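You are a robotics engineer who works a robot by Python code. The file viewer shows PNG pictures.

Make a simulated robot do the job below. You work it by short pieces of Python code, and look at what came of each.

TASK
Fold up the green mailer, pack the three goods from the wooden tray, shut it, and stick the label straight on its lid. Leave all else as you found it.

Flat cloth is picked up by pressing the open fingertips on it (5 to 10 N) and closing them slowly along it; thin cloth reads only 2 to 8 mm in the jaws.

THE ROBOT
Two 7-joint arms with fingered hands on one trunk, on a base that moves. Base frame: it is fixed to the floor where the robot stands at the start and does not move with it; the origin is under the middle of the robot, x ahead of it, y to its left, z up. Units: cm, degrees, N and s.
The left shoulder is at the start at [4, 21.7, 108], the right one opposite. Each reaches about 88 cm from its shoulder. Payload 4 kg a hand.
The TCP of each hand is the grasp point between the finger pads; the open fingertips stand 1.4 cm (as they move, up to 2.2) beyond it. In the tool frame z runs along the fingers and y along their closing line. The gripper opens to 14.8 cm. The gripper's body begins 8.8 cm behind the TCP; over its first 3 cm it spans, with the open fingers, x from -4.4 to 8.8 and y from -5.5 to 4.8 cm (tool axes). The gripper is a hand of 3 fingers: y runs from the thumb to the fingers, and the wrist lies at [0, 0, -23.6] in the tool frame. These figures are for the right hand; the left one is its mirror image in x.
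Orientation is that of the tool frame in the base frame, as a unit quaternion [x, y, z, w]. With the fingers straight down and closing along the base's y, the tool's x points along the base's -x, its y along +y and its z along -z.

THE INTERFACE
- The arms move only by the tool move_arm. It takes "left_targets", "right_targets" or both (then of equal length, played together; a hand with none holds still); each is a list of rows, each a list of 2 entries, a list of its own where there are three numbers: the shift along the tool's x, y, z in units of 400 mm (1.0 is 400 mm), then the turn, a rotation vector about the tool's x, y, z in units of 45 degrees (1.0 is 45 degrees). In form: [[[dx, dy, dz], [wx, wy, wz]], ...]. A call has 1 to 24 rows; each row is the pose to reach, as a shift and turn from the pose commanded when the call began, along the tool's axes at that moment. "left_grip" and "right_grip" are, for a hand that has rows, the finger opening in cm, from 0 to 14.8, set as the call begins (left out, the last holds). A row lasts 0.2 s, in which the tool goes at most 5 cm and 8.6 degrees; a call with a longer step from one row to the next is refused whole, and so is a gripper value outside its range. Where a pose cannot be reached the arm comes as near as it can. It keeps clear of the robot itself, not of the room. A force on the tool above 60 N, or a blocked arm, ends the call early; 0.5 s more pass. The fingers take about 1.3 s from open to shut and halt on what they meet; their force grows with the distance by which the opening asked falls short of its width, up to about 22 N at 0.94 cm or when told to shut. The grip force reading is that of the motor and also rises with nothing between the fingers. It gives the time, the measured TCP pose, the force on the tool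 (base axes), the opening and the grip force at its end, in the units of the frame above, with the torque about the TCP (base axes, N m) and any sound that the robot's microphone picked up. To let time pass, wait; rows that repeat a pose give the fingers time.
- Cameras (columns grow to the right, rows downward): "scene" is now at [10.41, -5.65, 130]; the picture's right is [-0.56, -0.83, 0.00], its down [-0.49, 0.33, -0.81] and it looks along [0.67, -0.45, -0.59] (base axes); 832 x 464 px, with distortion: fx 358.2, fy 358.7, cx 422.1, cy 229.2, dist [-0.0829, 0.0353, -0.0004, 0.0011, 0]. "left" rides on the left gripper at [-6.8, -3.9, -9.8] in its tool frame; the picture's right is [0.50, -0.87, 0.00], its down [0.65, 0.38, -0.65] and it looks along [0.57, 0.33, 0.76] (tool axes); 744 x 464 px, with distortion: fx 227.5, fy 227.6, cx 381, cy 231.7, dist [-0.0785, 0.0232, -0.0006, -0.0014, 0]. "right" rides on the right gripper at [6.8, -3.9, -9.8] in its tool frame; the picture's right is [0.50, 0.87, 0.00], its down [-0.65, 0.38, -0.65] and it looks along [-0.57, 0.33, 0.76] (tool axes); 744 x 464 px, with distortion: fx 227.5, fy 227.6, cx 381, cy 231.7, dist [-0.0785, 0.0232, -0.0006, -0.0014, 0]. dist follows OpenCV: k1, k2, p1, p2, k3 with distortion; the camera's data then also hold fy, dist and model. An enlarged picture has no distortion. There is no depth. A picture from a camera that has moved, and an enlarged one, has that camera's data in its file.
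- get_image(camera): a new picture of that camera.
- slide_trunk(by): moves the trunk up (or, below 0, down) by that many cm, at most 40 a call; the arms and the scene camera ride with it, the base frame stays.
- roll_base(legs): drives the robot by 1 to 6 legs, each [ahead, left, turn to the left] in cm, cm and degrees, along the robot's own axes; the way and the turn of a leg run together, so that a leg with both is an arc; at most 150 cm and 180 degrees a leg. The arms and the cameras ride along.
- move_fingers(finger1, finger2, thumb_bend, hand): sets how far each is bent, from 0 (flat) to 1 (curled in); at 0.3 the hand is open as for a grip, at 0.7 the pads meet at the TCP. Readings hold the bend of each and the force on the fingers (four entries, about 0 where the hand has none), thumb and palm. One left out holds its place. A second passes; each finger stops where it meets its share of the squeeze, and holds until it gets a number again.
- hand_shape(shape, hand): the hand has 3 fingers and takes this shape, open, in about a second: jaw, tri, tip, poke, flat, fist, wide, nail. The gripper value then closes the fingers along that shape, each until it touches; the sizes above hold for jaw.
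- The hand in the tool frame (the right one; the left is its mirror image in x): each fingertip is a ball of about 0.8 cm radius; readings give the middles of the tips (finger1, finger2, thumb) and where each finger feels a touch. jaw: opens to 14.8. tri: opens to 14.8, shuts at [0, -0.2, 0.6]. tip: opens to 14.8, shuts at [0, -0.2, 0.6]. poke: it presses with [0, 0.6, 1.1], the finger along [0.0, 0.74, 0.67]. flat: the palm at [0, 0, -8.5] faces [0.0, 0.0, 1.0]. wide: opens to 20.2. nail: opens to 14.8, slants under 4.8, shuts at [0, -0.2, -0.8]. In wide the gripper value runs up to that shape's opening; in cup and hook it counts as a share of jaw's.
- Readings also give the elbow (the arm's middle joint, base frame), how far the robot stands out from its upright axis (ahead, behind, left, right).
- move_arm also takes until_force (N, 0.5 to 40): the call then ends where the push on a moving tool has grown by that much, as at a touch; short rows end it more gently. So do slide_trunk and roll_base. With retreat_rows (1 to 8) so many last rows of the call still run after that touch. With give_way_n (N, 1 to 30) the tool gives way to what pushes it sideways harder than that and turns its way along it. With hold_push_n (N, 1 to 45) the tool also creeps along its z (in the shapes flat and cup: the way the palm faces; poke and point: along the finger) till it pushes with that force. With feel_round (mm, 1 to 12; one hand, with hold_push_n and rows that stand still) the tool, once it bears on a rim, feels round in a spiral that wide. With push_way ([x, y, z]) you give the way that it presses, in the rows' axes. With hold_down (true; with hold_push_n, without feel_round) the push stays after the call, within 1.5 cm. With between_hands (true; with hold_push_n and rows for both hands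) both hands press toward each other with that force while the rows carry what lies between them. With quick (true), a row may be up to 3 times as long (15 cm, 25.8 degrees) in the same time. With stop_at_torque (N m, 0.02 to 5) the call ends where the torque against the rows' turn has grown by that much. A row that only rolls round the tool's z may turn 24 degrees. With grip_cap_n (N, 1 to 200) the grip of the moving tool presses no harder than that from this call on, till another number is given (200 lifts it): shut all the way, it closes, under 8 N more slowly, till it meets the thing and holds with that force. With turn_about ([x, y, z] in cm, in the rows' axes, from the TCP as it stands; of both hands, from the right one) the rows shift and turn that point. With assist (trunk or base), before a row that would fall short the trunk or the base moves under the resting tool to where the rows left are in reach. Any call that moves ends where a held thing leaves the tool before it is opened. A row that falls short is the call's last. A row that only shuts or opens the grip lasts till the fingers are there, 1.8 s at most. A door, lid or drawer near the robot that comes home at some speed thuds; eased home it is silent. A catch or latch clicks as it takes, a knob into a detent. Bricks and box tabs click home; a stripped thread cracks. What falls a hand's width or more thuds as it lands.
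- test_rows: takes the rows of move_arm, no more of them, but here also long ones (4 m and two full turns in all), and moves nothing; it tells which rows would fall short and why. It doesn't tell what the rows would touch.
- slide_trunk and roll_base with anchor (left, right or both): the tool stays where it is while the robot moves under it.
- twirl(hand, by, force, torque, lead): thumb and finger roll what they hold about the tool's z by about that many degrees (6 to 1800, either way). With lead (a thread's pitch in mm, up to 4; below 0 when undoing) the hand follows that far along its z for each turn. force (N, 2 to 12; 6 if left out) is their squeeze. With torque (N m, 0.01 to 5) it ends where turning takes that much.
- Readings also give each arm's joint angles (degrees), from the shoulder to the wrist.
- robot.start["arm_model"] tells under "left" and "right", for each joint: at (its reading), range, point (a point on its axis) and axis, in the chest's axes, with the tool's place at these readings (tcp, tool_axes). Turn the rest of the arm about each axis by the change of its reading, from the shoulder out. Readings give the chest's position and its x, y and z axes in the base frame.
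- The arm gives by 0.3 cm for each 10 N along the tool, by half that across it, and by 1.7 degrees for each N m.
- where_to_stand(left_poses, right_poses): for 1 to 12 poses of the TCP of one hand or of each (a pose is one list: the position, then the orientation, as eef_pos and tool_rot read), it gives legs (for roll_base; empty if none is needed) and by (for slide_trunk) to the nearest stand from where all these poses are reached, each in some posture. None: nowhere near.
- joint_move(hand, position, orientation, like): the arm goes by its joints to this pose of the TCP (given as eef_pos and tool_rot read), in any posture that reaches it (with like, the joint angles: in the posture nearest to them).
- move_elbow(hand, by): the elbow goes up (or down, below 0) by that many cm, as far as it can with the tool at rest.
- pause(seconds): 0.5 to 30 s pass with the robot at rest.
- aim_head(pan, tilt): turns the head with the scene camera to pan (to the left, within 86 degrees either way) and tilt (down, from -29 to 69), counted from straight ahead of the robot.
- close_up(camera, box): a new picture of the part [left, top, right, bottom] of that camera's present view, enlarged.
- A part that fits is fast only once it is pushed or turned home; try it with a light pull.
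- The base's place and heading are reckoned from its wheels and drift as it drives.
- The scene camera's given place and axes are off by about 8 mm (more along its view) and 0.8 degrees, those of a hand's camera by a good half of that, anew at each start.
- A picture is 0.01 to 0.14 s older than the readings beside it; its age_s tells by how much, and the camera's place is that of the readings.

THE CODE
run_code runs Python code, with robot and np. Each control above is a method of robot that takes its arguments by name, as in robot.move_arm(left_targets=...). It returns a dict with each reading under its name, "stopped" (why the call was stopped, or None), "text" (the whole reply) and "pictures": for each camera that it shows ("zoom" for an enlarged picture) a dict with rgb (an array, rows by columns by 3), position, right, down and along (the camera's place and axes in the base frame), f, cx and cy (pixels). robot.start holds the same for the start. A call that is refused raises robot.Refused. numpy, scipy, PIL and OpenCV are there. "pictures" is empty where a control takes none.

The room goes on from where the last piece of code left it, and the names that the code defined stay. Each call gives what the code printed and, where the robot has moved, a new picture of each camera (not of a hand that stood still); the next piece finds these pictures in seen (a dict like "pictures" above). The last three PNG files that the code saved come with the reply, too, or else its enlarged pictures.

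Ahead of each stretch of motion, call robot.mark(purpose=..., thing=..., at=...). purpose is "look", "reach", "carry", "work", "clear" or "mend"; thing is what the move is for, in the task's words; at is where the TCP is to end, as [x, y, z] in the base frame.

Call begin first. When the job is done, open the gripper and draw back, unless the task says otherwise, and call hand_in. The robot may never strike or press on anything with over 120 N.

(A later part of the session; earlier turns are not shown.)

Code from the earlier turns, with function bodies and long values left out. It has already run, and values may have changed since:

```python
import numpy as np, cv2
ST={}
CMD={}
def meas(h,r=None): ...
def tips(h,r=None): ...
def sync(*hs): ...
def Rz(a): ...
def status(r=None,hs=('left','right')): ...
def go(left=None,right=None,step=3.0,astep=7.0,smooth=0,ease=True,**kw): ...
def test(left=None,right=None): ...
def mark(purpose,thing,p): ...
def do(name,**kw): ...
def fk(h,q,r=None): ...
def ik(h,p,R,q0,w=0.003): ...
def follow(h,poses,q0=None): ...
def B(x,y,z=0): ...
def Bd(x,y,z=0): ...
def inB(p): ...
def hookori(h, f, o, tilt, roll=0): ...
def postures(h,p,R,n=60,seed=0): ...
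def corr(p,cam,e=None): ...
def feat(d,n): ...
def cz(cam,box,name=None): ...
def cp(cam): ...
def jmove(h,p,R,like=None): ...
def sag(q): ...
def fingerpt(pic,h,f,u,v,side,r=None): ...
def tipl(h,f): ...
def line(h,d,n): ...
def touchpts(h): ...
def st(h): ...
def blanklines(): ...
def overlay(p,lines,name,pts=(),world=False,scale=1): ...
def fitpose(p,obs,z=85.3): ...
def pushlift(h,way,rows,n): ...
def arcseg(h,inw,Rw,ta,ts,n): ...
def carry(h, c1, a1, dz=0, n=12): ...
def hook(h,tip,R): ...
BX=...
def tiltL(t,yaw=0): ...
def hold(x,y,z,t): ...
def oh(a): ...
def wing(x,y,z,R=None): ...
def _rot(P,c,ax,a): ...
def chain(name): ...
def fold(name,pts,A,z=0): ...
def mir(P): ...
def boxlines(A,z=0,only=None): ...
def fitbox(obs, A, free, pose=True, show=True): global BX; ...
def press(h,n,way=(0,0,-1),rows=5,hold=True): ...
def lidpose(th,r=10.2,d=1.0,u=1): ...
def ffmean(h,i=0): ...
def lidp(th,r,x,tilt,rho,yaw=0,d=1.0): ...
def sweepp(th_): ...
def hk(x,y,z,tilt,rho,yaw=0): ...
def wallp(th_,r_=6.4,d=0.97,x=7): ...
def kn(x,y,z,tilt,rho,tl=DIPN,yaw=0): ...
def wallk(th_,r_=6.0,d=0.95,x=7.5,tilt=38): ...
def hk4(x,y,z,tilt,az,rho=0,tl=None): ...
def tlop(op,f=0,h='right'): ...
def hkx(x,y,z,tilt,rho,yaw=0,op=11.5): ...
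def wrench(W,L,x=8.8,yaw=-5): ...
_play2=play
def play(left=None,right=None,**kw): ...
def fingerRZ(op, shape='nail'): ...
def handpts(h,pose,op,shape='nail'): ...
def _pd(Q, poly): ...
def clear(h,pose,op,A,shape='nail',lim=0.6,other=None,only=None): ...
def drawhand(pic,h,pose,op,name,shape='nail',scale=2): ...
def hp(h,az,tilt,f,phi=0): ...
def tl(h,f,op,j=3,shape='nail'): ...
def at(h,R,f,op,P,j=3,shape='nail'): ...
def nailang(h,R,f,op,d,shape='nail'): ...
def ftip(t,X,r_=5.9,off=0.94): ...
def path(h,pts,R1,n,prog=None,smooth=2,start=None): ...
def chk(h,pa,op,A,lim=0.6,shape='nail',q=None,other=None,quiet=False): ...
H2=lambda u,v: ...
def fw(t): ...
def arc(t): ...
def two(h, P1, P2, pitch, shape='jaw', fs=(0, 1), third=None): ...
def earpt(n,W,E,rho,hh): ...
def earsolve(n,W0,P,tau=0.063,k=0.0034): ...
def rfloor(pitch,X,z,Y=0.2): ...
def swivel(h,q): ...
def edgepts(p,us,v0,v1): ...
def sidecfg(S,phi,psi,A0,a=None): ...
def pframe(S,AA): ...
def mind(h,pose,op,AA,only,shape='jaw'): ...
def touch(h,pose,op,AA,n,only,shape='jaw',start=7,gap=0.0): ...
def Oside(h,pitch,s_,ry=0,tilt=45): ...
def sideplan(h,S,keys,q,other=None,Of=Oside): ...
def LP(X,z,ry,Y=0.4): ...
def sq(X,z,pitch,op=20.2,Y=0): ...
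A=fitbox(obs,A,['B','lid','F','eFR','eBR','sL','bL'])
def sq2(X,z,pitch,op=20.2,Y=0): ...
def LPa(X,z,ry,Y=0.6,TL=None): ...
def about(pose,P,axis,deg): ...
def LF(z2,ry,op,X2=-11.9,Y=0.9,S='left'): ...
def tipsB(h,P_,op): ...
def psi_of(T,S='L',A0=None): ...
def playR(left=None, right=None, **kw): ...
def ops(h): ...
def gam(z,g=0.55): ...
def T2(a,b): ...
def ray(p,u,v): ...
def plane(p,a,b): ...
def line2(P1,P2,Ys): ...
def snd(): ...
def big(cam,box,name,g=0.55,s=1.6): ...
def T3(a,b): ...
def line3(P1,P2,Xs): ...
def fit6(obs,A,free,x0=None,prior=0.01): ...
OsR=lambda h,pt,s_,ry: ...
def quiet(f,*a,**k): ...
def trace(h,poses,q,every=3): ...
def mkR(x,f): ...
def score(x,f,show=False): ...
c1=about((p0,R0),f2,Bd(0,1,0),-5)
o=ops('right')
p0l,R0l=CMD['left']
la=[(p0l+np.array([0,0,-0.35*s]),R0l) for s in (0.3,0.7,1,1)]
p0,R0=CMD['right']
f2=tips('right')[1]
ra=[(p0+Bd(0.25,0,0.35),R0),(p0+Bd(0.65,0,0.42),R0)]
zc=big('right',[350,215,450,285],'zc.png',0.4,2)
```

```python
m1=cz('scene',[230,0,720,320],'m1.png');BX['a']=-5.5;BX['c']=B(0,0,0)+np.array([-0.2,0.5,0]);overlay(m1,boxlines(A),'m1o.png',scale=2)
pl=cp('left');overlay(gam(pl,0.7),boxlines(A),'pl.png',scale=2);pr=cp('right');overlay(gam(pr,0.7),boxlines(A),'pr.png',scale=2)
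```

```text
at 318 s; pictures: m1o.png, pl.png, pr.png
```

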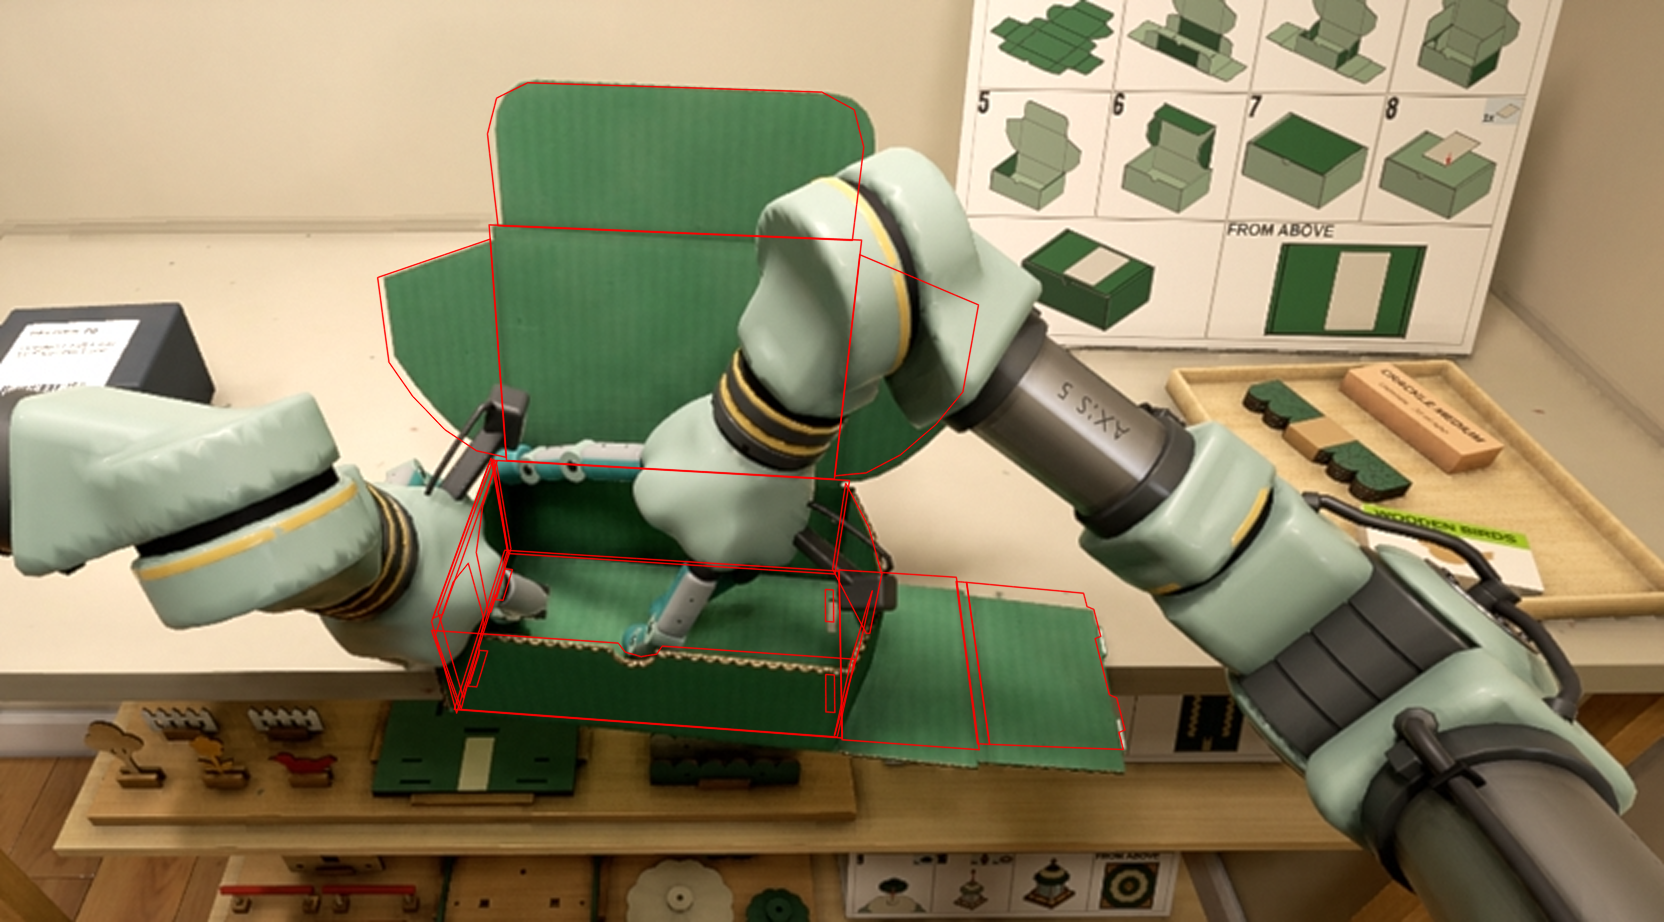

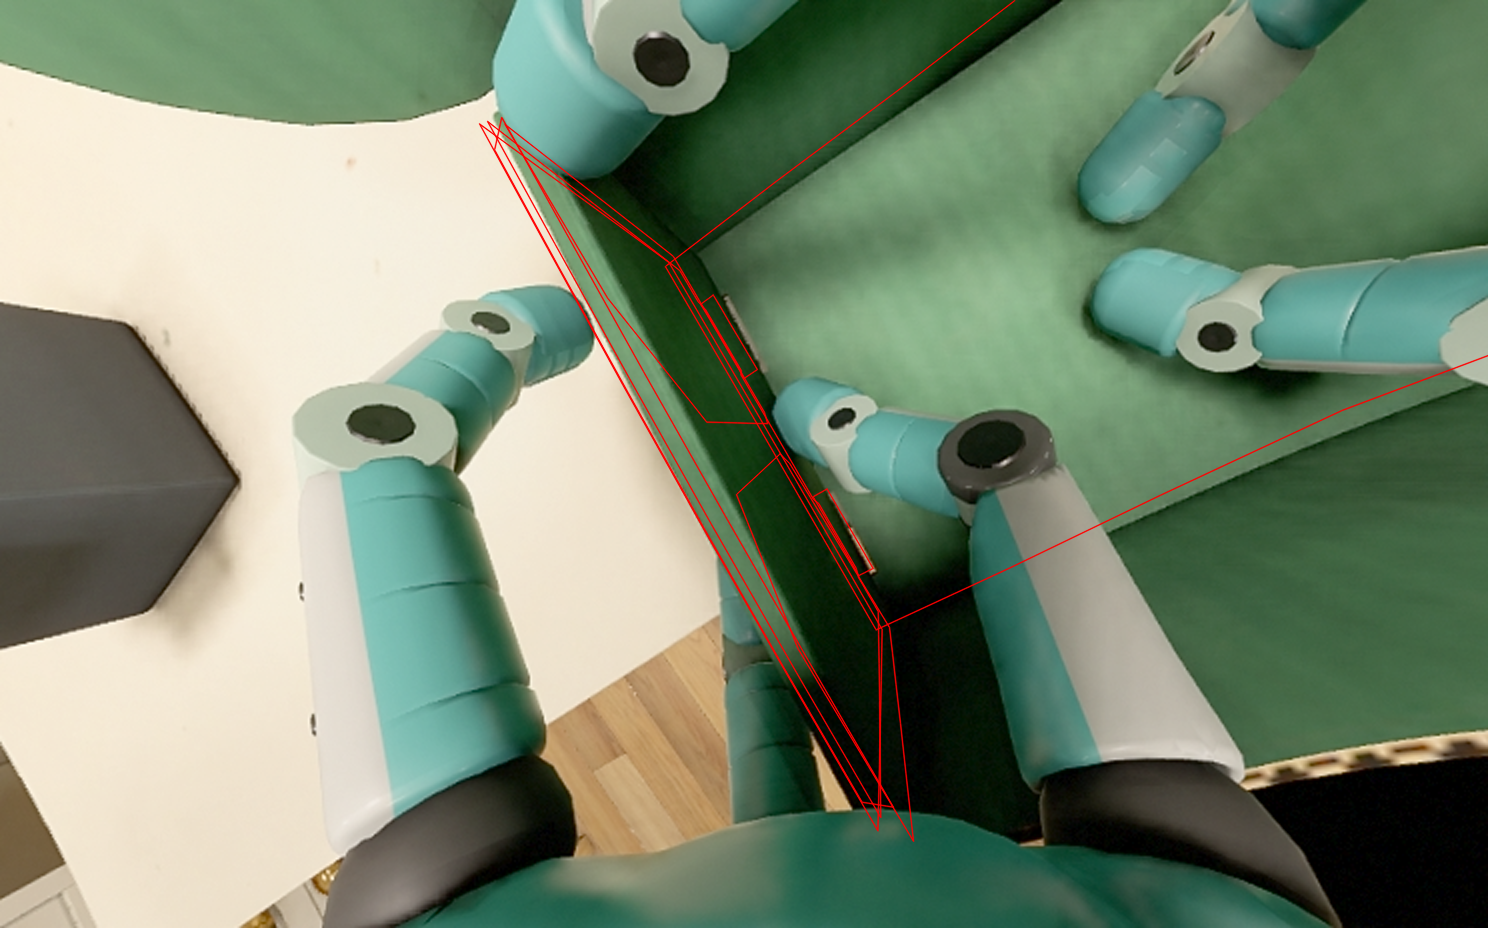

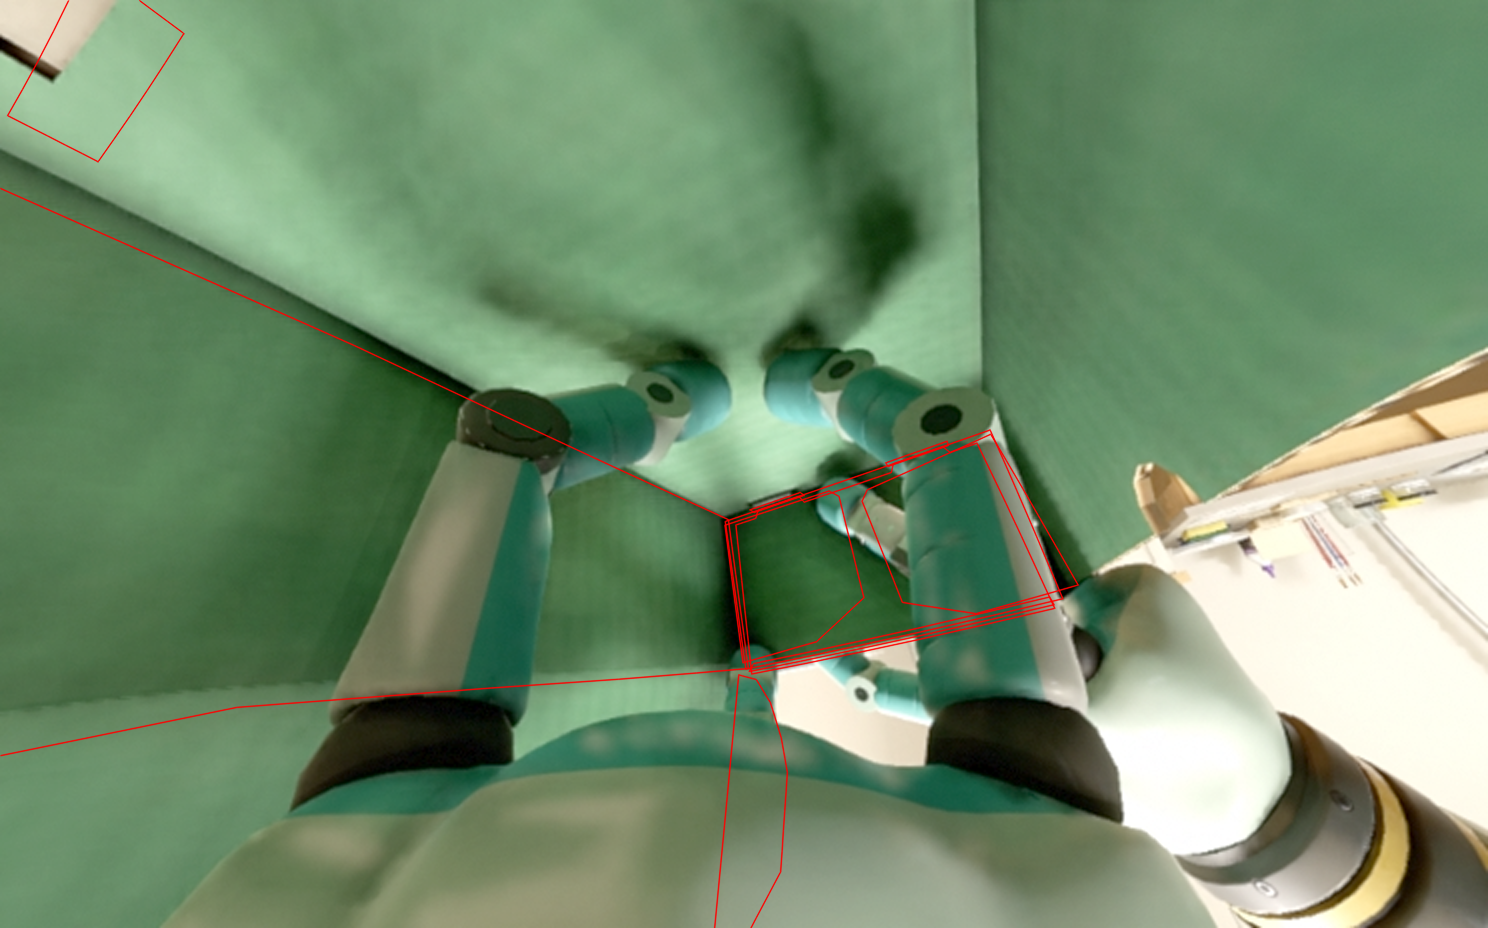

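```python
obs=[(m1,'wL',(-16.15,24.2),H2(383,278)),(m1,'F',(10.6,-14.02,-0.14),H2(848,671)),(m1,'F',(0,-13,-0.14),H2(634,666)),(m1,'bR',(26.03,-6.08),H2(1124,771)),(m1,'bR',(26.03,6.08),H2(1092,607)),(m1,'base',(10.22,3.54),H2(832,616)),
(pl,'base',(-10.0,-4.94),H2(875,571)),(pl,'base',(-10.0,4.94),H2(731,295)),(pl,'sL',(-18.25,6.82,-0.14),H2(498,115)),(pr,'base',(9.97,4.94),H2(55,80)),(pr,'base',(-10.0,4.94),H2(750,503))]
fitbox(obs,A,['F','lid']);st(['left','right']);print(ST['r']['right_bend'],ops('right'))
p0,R0=CMD['right'];f2=tips('right')[1];o=ops('right');o[1]=20.2
print(((tips('right')-meas('right')[0])@meas('right')[1]).round(2))
for d in (5,8,11):
    c1=about((p0,R0),f2,Bd(0,1,0),-d);P_=(c1[0]+B(-10.5,4.4,7.9)-f2,c1[1])
    print(d,(Rz(-BX['a'])@P_[1][:,2]).round(2),inB(P_[0]).round(1),clear('right',P_,o,A,'jaw',2,other=('left',meas('left'),[10.3,1,0.2],'jaw')))
```

```text
pose [-0.41 30.04 -7.62] {'F': 85.0, 'lid': -12.6} res [0.1  0.27 0.21 0.22 0.27 0.15 0.07 0.22 0.09 0.17 0.18]
t 317.6 stop:  []
  left B [-10.38  -0.16   1.95] err [-0.1  -0.    0.08] F [-3.61  0.3  -0.2 ] ff [0.0, 14.6, 0.0, 0.1, 10.8, 0.0] open 4.86
    tips [[-13.28, 4.45, 4.42], [-11.55, -0.01, 1.81], [-9.65, -0.04, 1.67]] touch [None, [-11.03, 0.33, 1.63], [-10.14, 0.04, 1.6]] q [100.0, 38.0, -107.0, 129.0, -153.0, 82.0, -22.0]
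  right B [-0.85  0.49  1.96] err [0. 0. 0.] F [ 7.33  2.61 25.  ] ff [0.0, 10.2, 0.0, 0.0, 17.2, 0.0] open 0.92
    tips [[-1.05, -1.06, 1.39], [-9.48, 5.37, 7.7], [-0.1, 1.15, 1.06]] touch [None, [-10.4, 5.5, 7.72], [-0.12, 0.81, 0.17]] q [68.0, 18.0, -56.0, 99.0, -144.0, 116.0, 97.0]
[0.66, 0.0, 0.66] [1.5419739018648757, 21.082477818792203, 0.8620316813558655]
[[ 1.34  0.82  0.55]
 [-9.74  5.81 -1.58]
 [ 0.05 -1.23  0.53]]
5 [-0.33  0.03 -0.94] [-1.4 -0.5  2.9] {'f1>base': (1.49, 'tip', 'in'), 'f3>base': (1.25, 'tip', 'in'), 'f1>F': (0.66, 'mid', 'in'), 'f2>B': (1.47, 'tip', 'in'), 'f2>lid': (1.51, 'tip', 'in'), 'f2>eBL': (-0.28, 'tip', 'in'), 'f2>wL': (1.53, 'tip', 'in'), 'f2>sL': (-0.26, 'tip', 'in'), 'f2>aL': (-0.76, 'tip', 'in'), 'f2>bL': (-0.84, 'tip', 'out'), 'cam>eFR': (1.93, '', 'in'), 'f1>table': (1.85, 'tip'), 'f3>table': (1.6, 'tip')}
8 [-0.28  0.03 -0.96] [-1.2 -0.5  3.4] {'f1>base': (1.97, 'tip', 'in'), 'f3>base': (1.77, 'tip', 'in'), 'f1>F': (0.8, 'mid', 'in'), 'f2>B': (1.47, 'tip', 'in'), 'f2>lid': (1.51, 'tip', 'in'), 'f2>eBL': (-0.25, 'tip', 'in'), 'f2>wL': (1.53, 'tip', 'in'), 'f2>sL': (-0.23, 'tip', 'in'), 'f2>aL': (-0.76, 'tip', 'in'), 'f2>bL': (-0.81, 'tip', 'out')}
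11 [-0.23  0.03 -0.97] [-0.9 -0.5  3.9] {'f1>F': (0.95, 'mid', 'in'), 'f2>B': (1.47, 'tip', 'in'), 'f2>lid': (1.51, 'tip', 'in'), 'f2>eBL': (-0.22, 'tip', 'in'), 'f2>wL': (1.53, 'tip', 'in'), 'f2>sL': (-0.2, 'tip', 'in'), 'f2>aL': (-0.75, 'tip', 'in'), 'f2>bL': (-0.79, 'tip', 'out'), 'palm>hand': (1.71, '')}
at 318 s; pictures: none, as the robot has not moved
```

```python
p0,R0=CMD['right'];f2=tips('right')[1];c1=about((p0,R0),f2,Bd(0,1,0),-4);ch=about((p0,R0),f2,Bd(0,1,0),-2)
ra=[(p0+Bd(0.05,0,0.9),R0),(p0+Bd(0.15,-0.1,1.9),R0),(ch[0]+Bd(-0.1,-0.4,2.6),ch[1]),(c1[0]+Bd(-0.7,-0.7,2.75),c1[1]),(c1[0]+Bd(-1.1,-0.8,2.7),c1[1])]
playR(right=ra);sync('right');st(['left','right']);print(((tips('right')-meas('right')[0])@meas('right')[1]).round(2))
za=big('left',[200,0,420,200],'za.png',0.7,1.5)
```

```text
!! ['stopped in row 5 (right hand): the held thing left the tool; the commanded pose is now the measured one']
t 318.9 stop: stopped in row 5 (right hand): the held thing left the tool; the commanded pose is now the []
  left B [-10.38  -0.06   2.  ] err [-0.1   0.1   0.13] F [ 1.09  0.23 -0.6 ] ff [0.0, 12.4, 0.1, 0.0, 12.4, 0.1] open 4.87
    tips [[-13.27, 4.56, 4.46], [-11.55, 0.09, 1.86], [-9.65, 0.05, 1.71]] touch [None, [-11.1, 0.33, 1.63], [-10.14, 0.25, 1.69]] q [100.0, 38.0, -107.0, 129.0, -153.0, 82.0, -23.0]
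  right B [-1.11 -0.19  3.17] err [0. 0. 0.] F [-0.49 -0.51 -0.2 ] ff [0.1, 0.0, 0.1, 0.0, 0.0, 0.0] open 1.17
    tips [[-1.25, -1.76, 2.63], [-10.26, 4.64, 8.51], [-0.15, 0.71, 2.14]] touch [None, None, None] q [72.0, 17.0, -58.0, 99.0, -143.0, 119.0, 96.0]
[[ 1.34  0.82  0.55]
 [-9.88  5.95 -1.58]
 [-0.03 -1.56  0.61]]
at 319 s; pictures: scene, right, za.png
```

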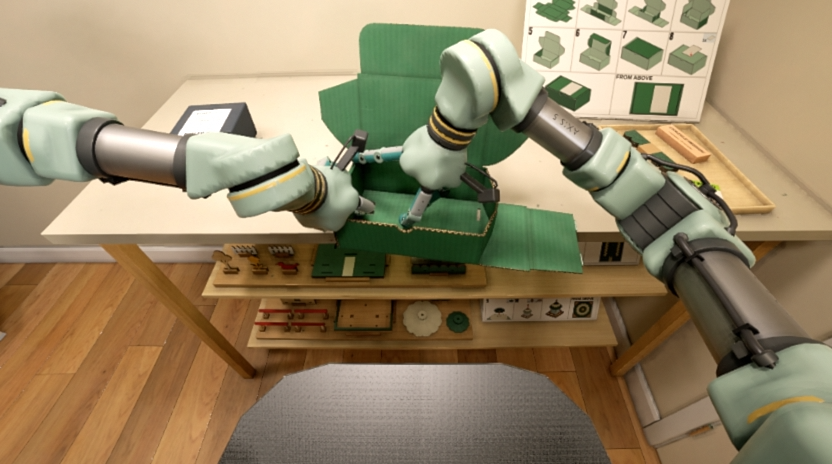

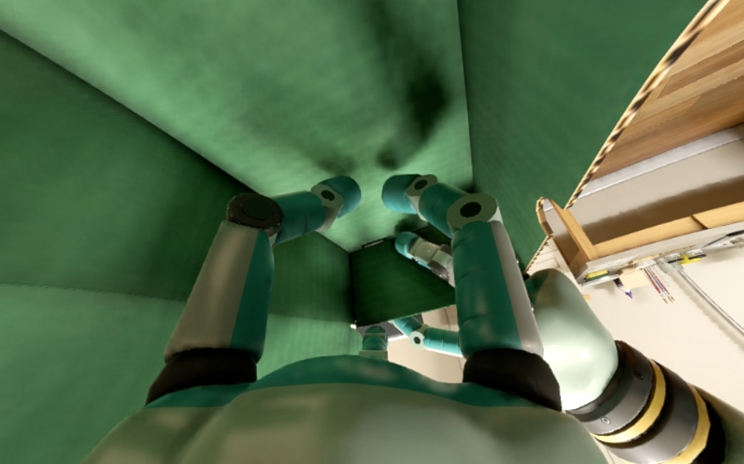

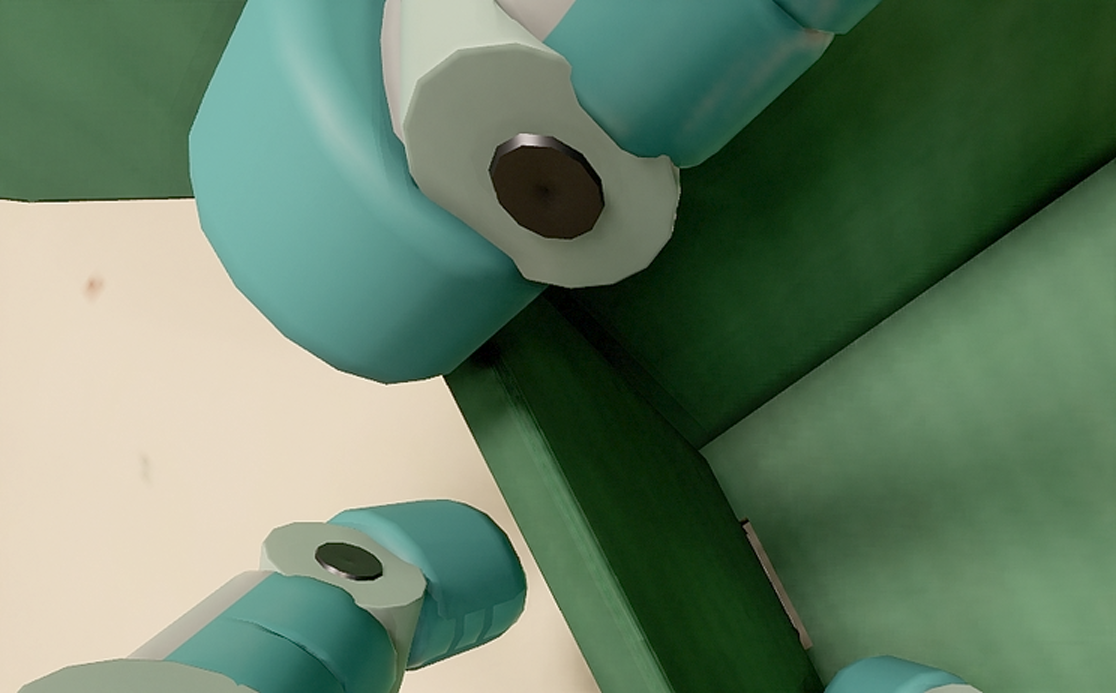

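```python
p0,R0=CMD['right'];f2=tips('right')[1];c1=about((p0,R0),f2,Bd(0,1,0),-4);ch=about((p0,R0),f2,Bd(0,1,0),-2)
ra=[(ch[0]+Bd(-0.25,-0.1,0),ch[1]),(c1[0]+Bd(-0.45,-0.2,-0.15),c1[1])]
playR(right=ra);st('right')
press('right',28,way=Bd(0.33,0,-0.94),rows=10,hold=False);st(['left','right']);print(snd())
za=big('left',[200,0,420,200],'za.png',0.7,1.5);zc=big('right',[340,215,440,285],'zc.png',0.4,1.5)
```

```text
t 319.9 stop:  []
  right B [-1.33 -0.18  3.64] err [-0.12  0.21 -0.03] F [-0.98 -0.63  1.2 ] ff [0.0, 0.7, 0.0, 0.0, 0.1, 0.0] open 1.15
    tips [[-1.43, -1.75, 3.09], [-10.8, 4.85, 8.31], [-0.3, 0.72, 2.68]] touch [None, [-10.35, 4.91, 7.56], None] q [75.0, 16.0, -61.0, 97.0, -143.0, 122.0, 96.0]
t 322.5 stop:  []
  left B [-10.47  -0.12   1.78] err [-0.19  0.04 -0.09] F [ 0.25  1.81 -2.9 ] ff [0.1, 12.1, 0.1, 0.0, 12.9, 0.0] open 4.89
    tips [[-13.36, 4.5, 4.25], [-11.61, 0.17, 1.66], [-9.65, 0.07, 1.46]] touch [None, [-11.02, 0.29, 1.43], [-10.07, 0.12, 1.47]] q [100.0, 38.0, -107.0, 129.0, -153.0, 82.0, -23.0]
  right B [-0.59 -0.12  1.8 ] err [0. 0. 0.] F [-9.04  1.35 24.6 ] ff [0.0, 20.1, 0.1, 0.1, 5.5, 0.0] open 1.02
    tips [[-0.68, -1.66, 1.19], [-10.27, 4.73, 7.96], [0.17, 0.6, 0.9]] touch [None, [-10.16, 4.68, 7.49], [0.26, 0.35, -0.0]] q [71.0, 18.0, -60.0, 100.0, -144.0, 118.0, 96.0]
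[]
at 323 s; pictures: scene, right, za.png, zc.png
```

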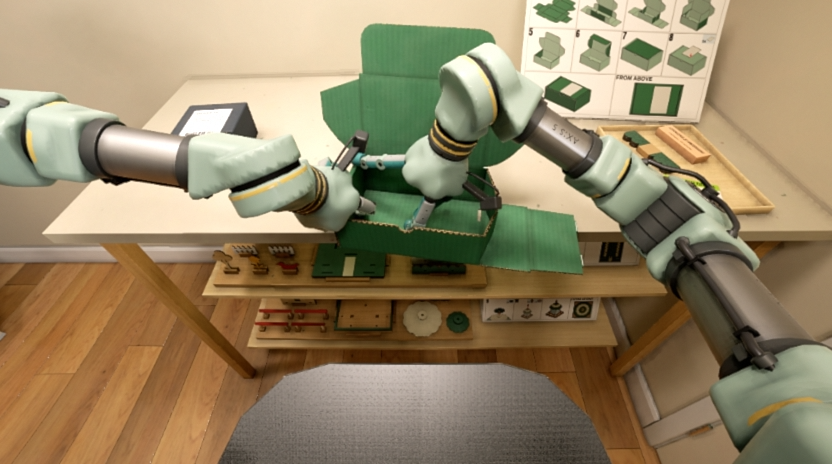

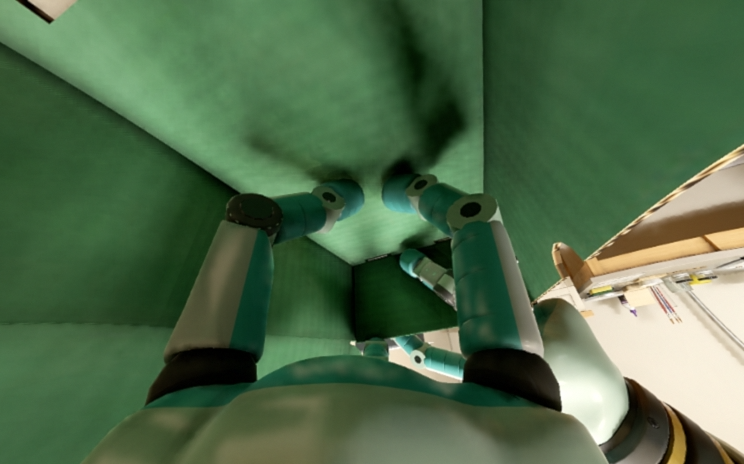

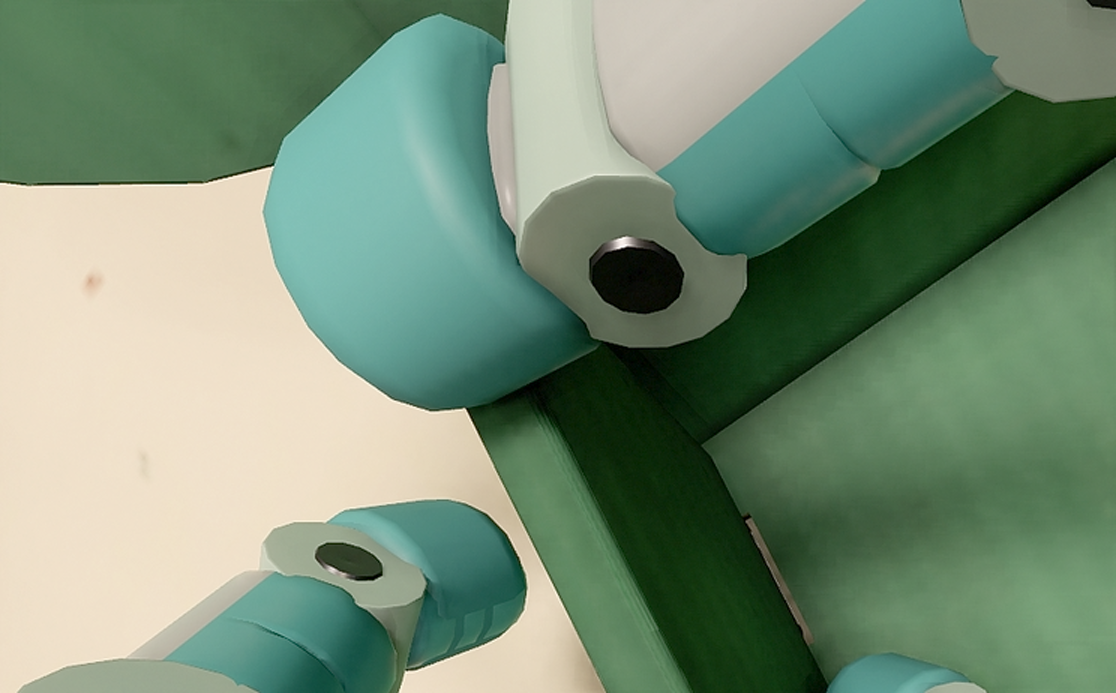

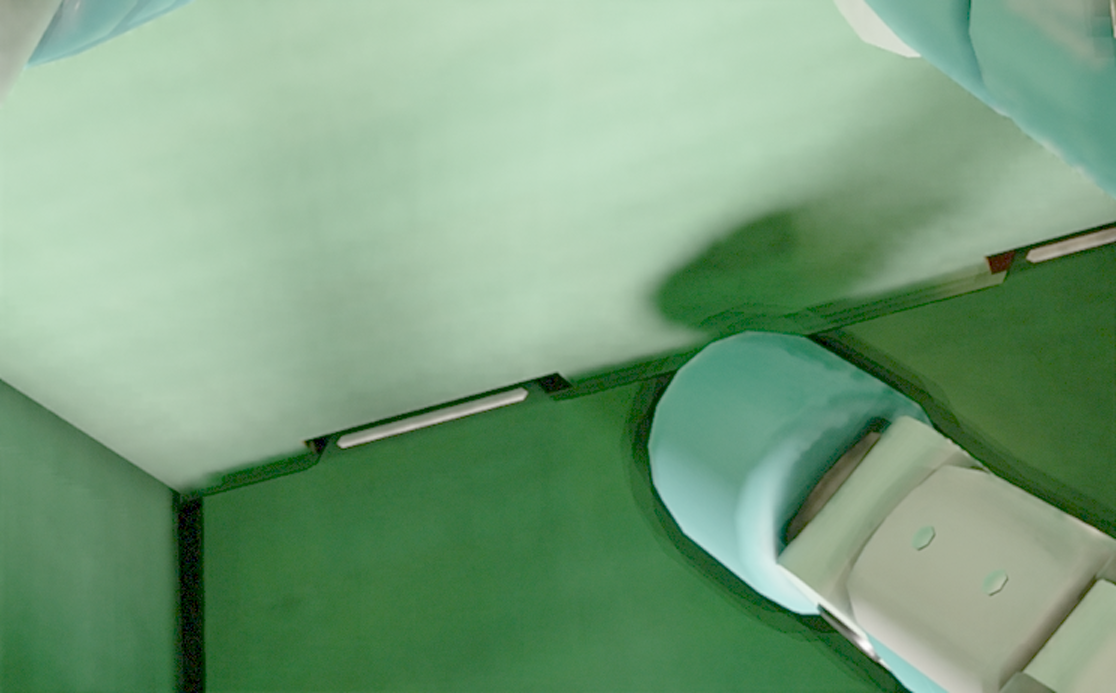

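```python
p0,R0=CMD['right'];cen=B(0.0,0,7.9);o=ops('right');o[1]=20.2
ra=[about((p0,R0),cen,Bd(0,1,0),-d) for d in (1,2.5,4,5.5,7,8,9,9,9)];ra=[(p+np.array([0,0,0.15*min(1,i/3)]),R) for i,(p,R) in enumerate(ra)]
print(clear('right',ra[-1],o,A,'jaw',2.5,other=('left',meas('left'),[10.3,1,0.2],'jaw')))
pl0,Rl0=CMD['left'];la=[(pl0+np.array([0,0,-0.8*s]),Rl0) for s in (0.15,0.35,0.6,0.8,1,1,1,1,1)]
playR(right=ra,left=la,until_force=22);st(['left','right']);print(snd())
zc=big('right',[340,215,460,300],'zc.png',0.4,1.5)
```

```text
{'f1>base': (0.46, 'tip', 'in'), 'f3>base': (0.38, 'tip', 'in'), 'f1>F': (0.92, 'mid', 'in'), 'f2>B': (1.54, 'tip', 'in'), 'f2>lid': (1.81, 'dist', 'in'), 'f2>eBL': (0.46, 'tip', 'in'), 'f2>wL': (2.15, 'dist', 'in'), 'f2>sL': (0.76, 'tip', 'in'), 'f2>aL': (1.05, 'dist', 'in'), 'f2>bL': (0.2, 'tip', 'out'), 'cam>eFR': (2.24, '', 'in'), 'f1>table': (0.81, 'tip'), 'f3>table': (0.73, 'tip')}
!! ['stopped in row 7 (right hand): the held thing left the tool; the commanded pose is now the measured one']
t 325.6 stop:  []
  left B [-10.37  -0.12   1.44] err [-0.09  0.04  0.37] F [-2.84  1.42 10.5 ] ff [0.0, 13.8, 0.0, 0.1, 10.8, 0.3] open 4.86
    tips [[-13.24, 4.5, 3.93], [-11.54, 0.15, 1.61], [-9.58, -0.0, 1.18]] touch [None, [-10.99, 0.25, 1.45], [-10.13, 0.09, 1.16]] q [99.0, 39.0, -107.0, 130.0, -155.0, 81.0, -22.0]
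  right B [0.33 0.02 2.67] err [-0.04  0.14  0.74] F [ 3.72  2.81 12.1 ] ff [0.0, 13.1, 0.1, 0.1, 0.5, 0.0] open 1.23
    tips [[0.28, -1.52, 2.03], [-9.66, 4.95, 7.25], [1.47, 0.94, 1.92]] touch [None, [-10.46, 5.03, 7.37], [1.74, 0.59, 0.91]] q [77.0, 16.0, -65.0, 98.0, -145.0, 123.0, 97.0]
[]
at 326 s; pictures: scene, right, left, zc.png
```

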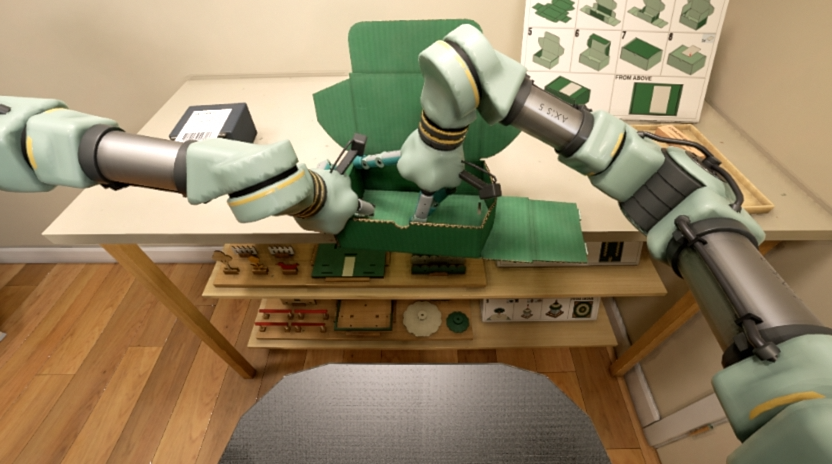

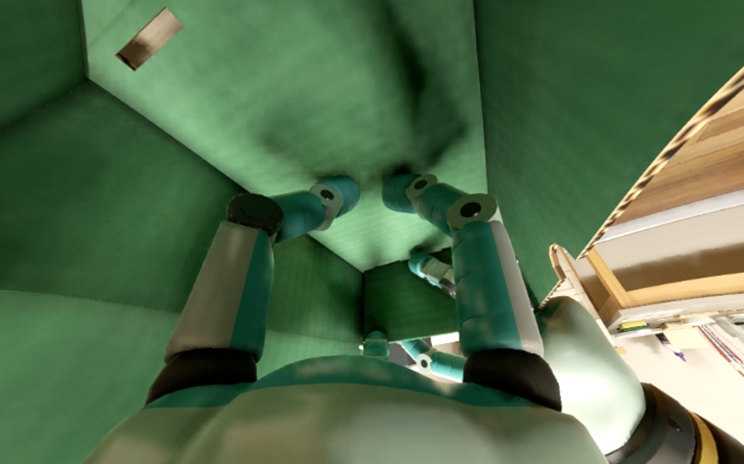

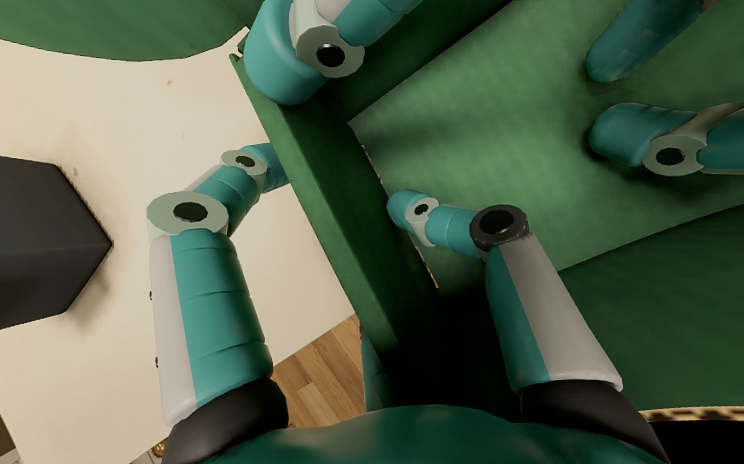

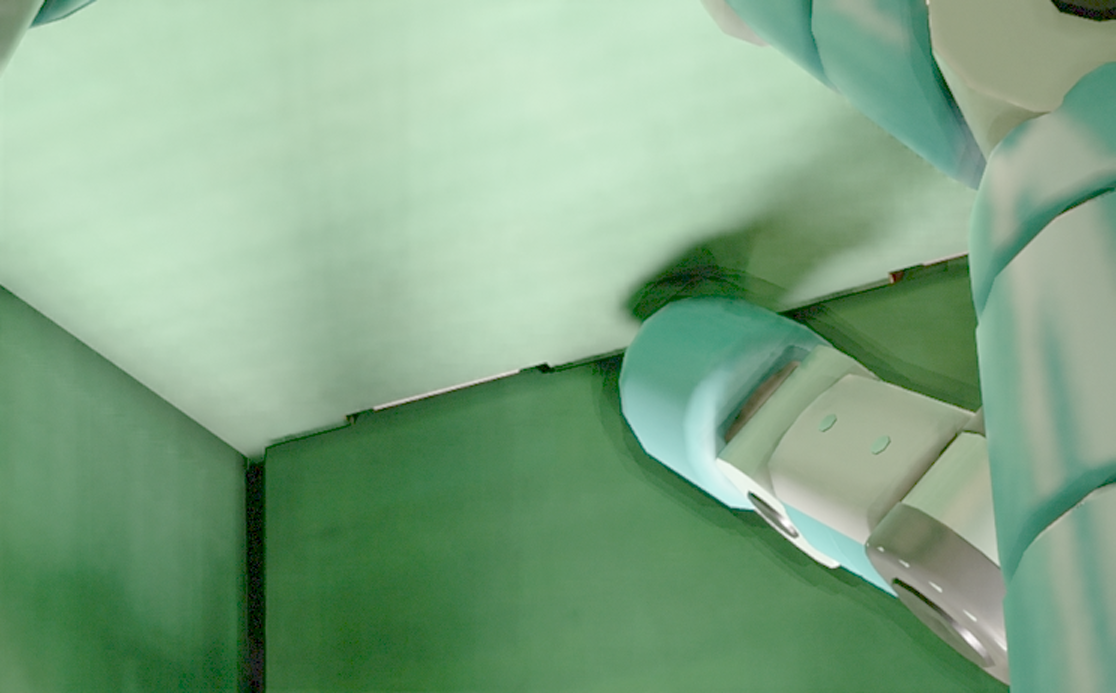

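```python
print(ST.keys(),[k for k in ST['r'] if not k.startswith(('left','right'))])
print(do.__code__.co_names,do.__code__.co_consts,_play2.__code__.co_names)
zc=big('right',[355,245,415,285],'zc.png',0.4,1.5);zb=big('left',[340,110,460,310],'zb.png',0.5,1.5)
```

```text
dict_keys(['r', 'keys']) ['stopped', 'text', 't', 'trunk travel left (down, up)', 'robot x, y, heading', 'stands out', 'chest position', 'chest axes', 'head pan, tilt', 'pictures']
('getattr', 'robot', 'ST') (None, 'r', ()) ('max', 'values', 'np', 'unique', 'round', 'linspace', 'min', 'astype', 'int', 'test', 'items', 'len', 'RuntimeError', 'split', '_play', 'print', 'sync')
at 326 s; pictures: zc.png, zb.png
```

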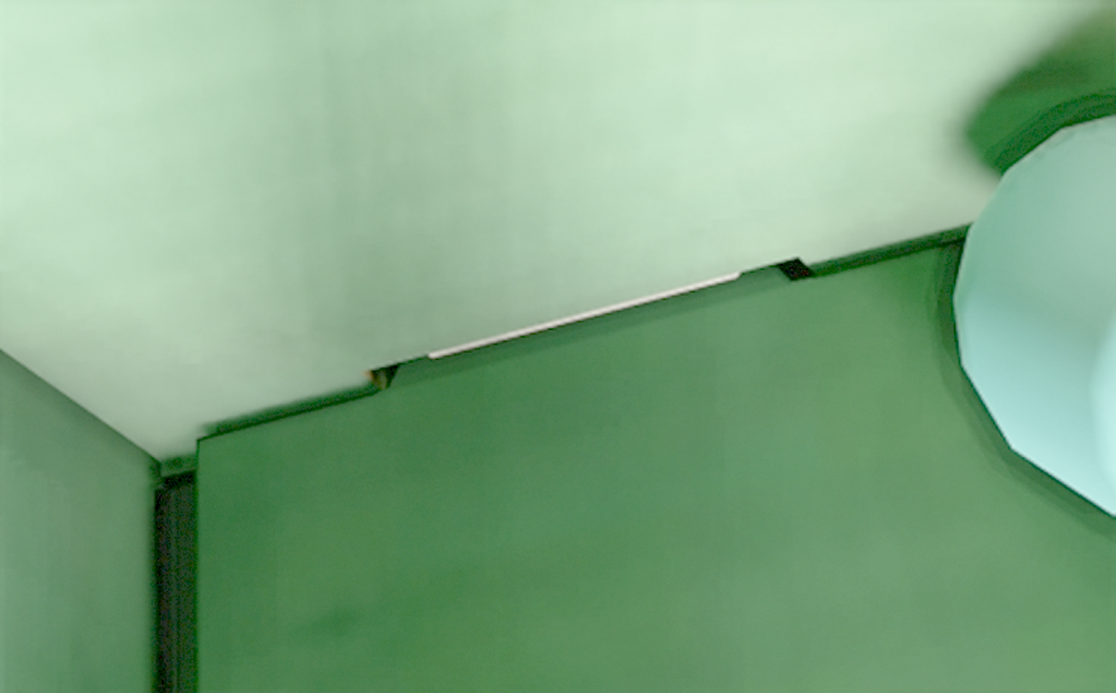

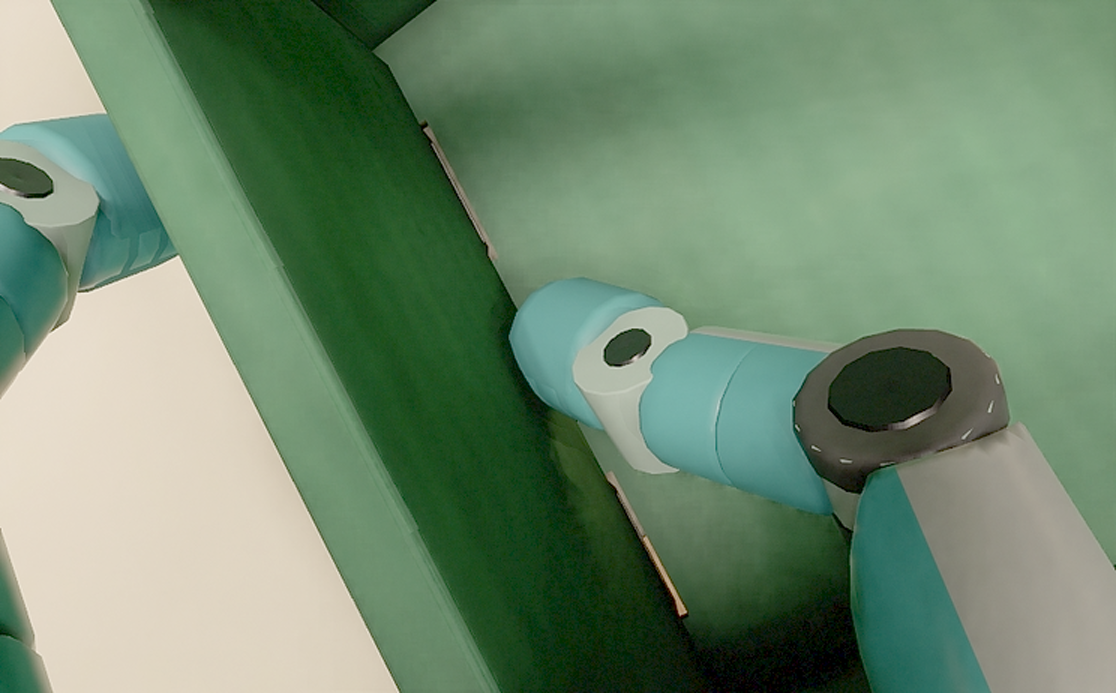

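```python
class LogD(dict):
    def __setitem__(s,k,v):
        dict.__setitem__(s,k,v)
        if k=='r':
            x=[l for l in v.get('text','').split('\n') if l and not l.startswith(('left','right','chest','trunk','robot','stands','head','t:','stopped'))]
            if x and 'in reach' not in x[0]: SND.append((v.get('t'),x));print('   >>',v.get('t'),x)
SND=[];ST=LogD(ST)
mark('clear','green mailer left wall',B(3,-1,10))
p0,R0=CMD['right'];pl0,Rl0=CMD['left']
ra=path('right',[p0+Bd(0.5,-0.2,3),p0+Bd(1.5,-0.8,8)],R0,5,smooth=1)
la=[(pl0+np.array([0,0,z]),Rl0) for z in (0.3,0.6,0.8,0.8,0.8)]
playR(right=ra,left=la);sync('left','right');st(['left','right'])
do('move_fingers',hand='left',finger2=0.6,thumb_bend=0.61);st('left')
zb=big('left',[300,80,480,330],'zb.png',0.5,1.5);m1=cz('scene',[230,0,720,320],'m1.png');overlay(m1,boxlines(A),'m1o.png',scale=2)
```

```text
!! ['stopped in row 2 (right hand): the held thing left the tool; the commanded pose is now the measured one']
t 327.4 stop:  []
  left B [-10.27  -0.02   1.74] err [0. 0. 0.] F [ 0.19  0.31 -1.2 ] ff [0.0, 13.9, 0.0, 0.0, 14.3, 0.7] open 4.93
    tips [[-13.05, 4.64, 4.1], [-11.21, 0.32, 1.93], [-9.3, 0.17, 1.31]] touch [None, [-10.7, 0.4, 1.66], [-9.81, 0.23, 1.32]] q [100.0, 38.0, -107.0, 129.0, -154.0, 82.0, -22.0]
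  right B [ 1.64 -1.17  9.59] err [0. 0. 0.] F [ 0.31 -0.39  0.1 ] ff [0.0, 0.0, 0.0, 0.0, 0.0, 0.0] open 1.16
    tips [[1.67, -2.72, 8.99], [-8.26, 3.42, 12.78], [2.75, -0.21, 8.78]] touch [None, None, None] q [87.0, 17.0, -66.0, 97.0, -138.0, 130.0, 93.0]
t 328.7 stop:  []
  left B [-10.39   0.2    2.33] err [-0.12  0.22  0.59] F [-1.98  2.85  8.2 ] ff [0.0, 8.8, 0.0, 0.0, 0.1, 0.0] open 6.0
    tips [[-13.11, 4.94, 4.94], [-11.63, -1.05, 0.79], [-7.94, 0.47, 1.98]] touch [None, [-11.37, -1.44, -0.2], None] q [101.0, 38.0, -107.0, 129.0, -153.0, 82.0, -23.0]
at 329 s; pictures: scene, right, left, zb.png, m1.png, m1o.png
```

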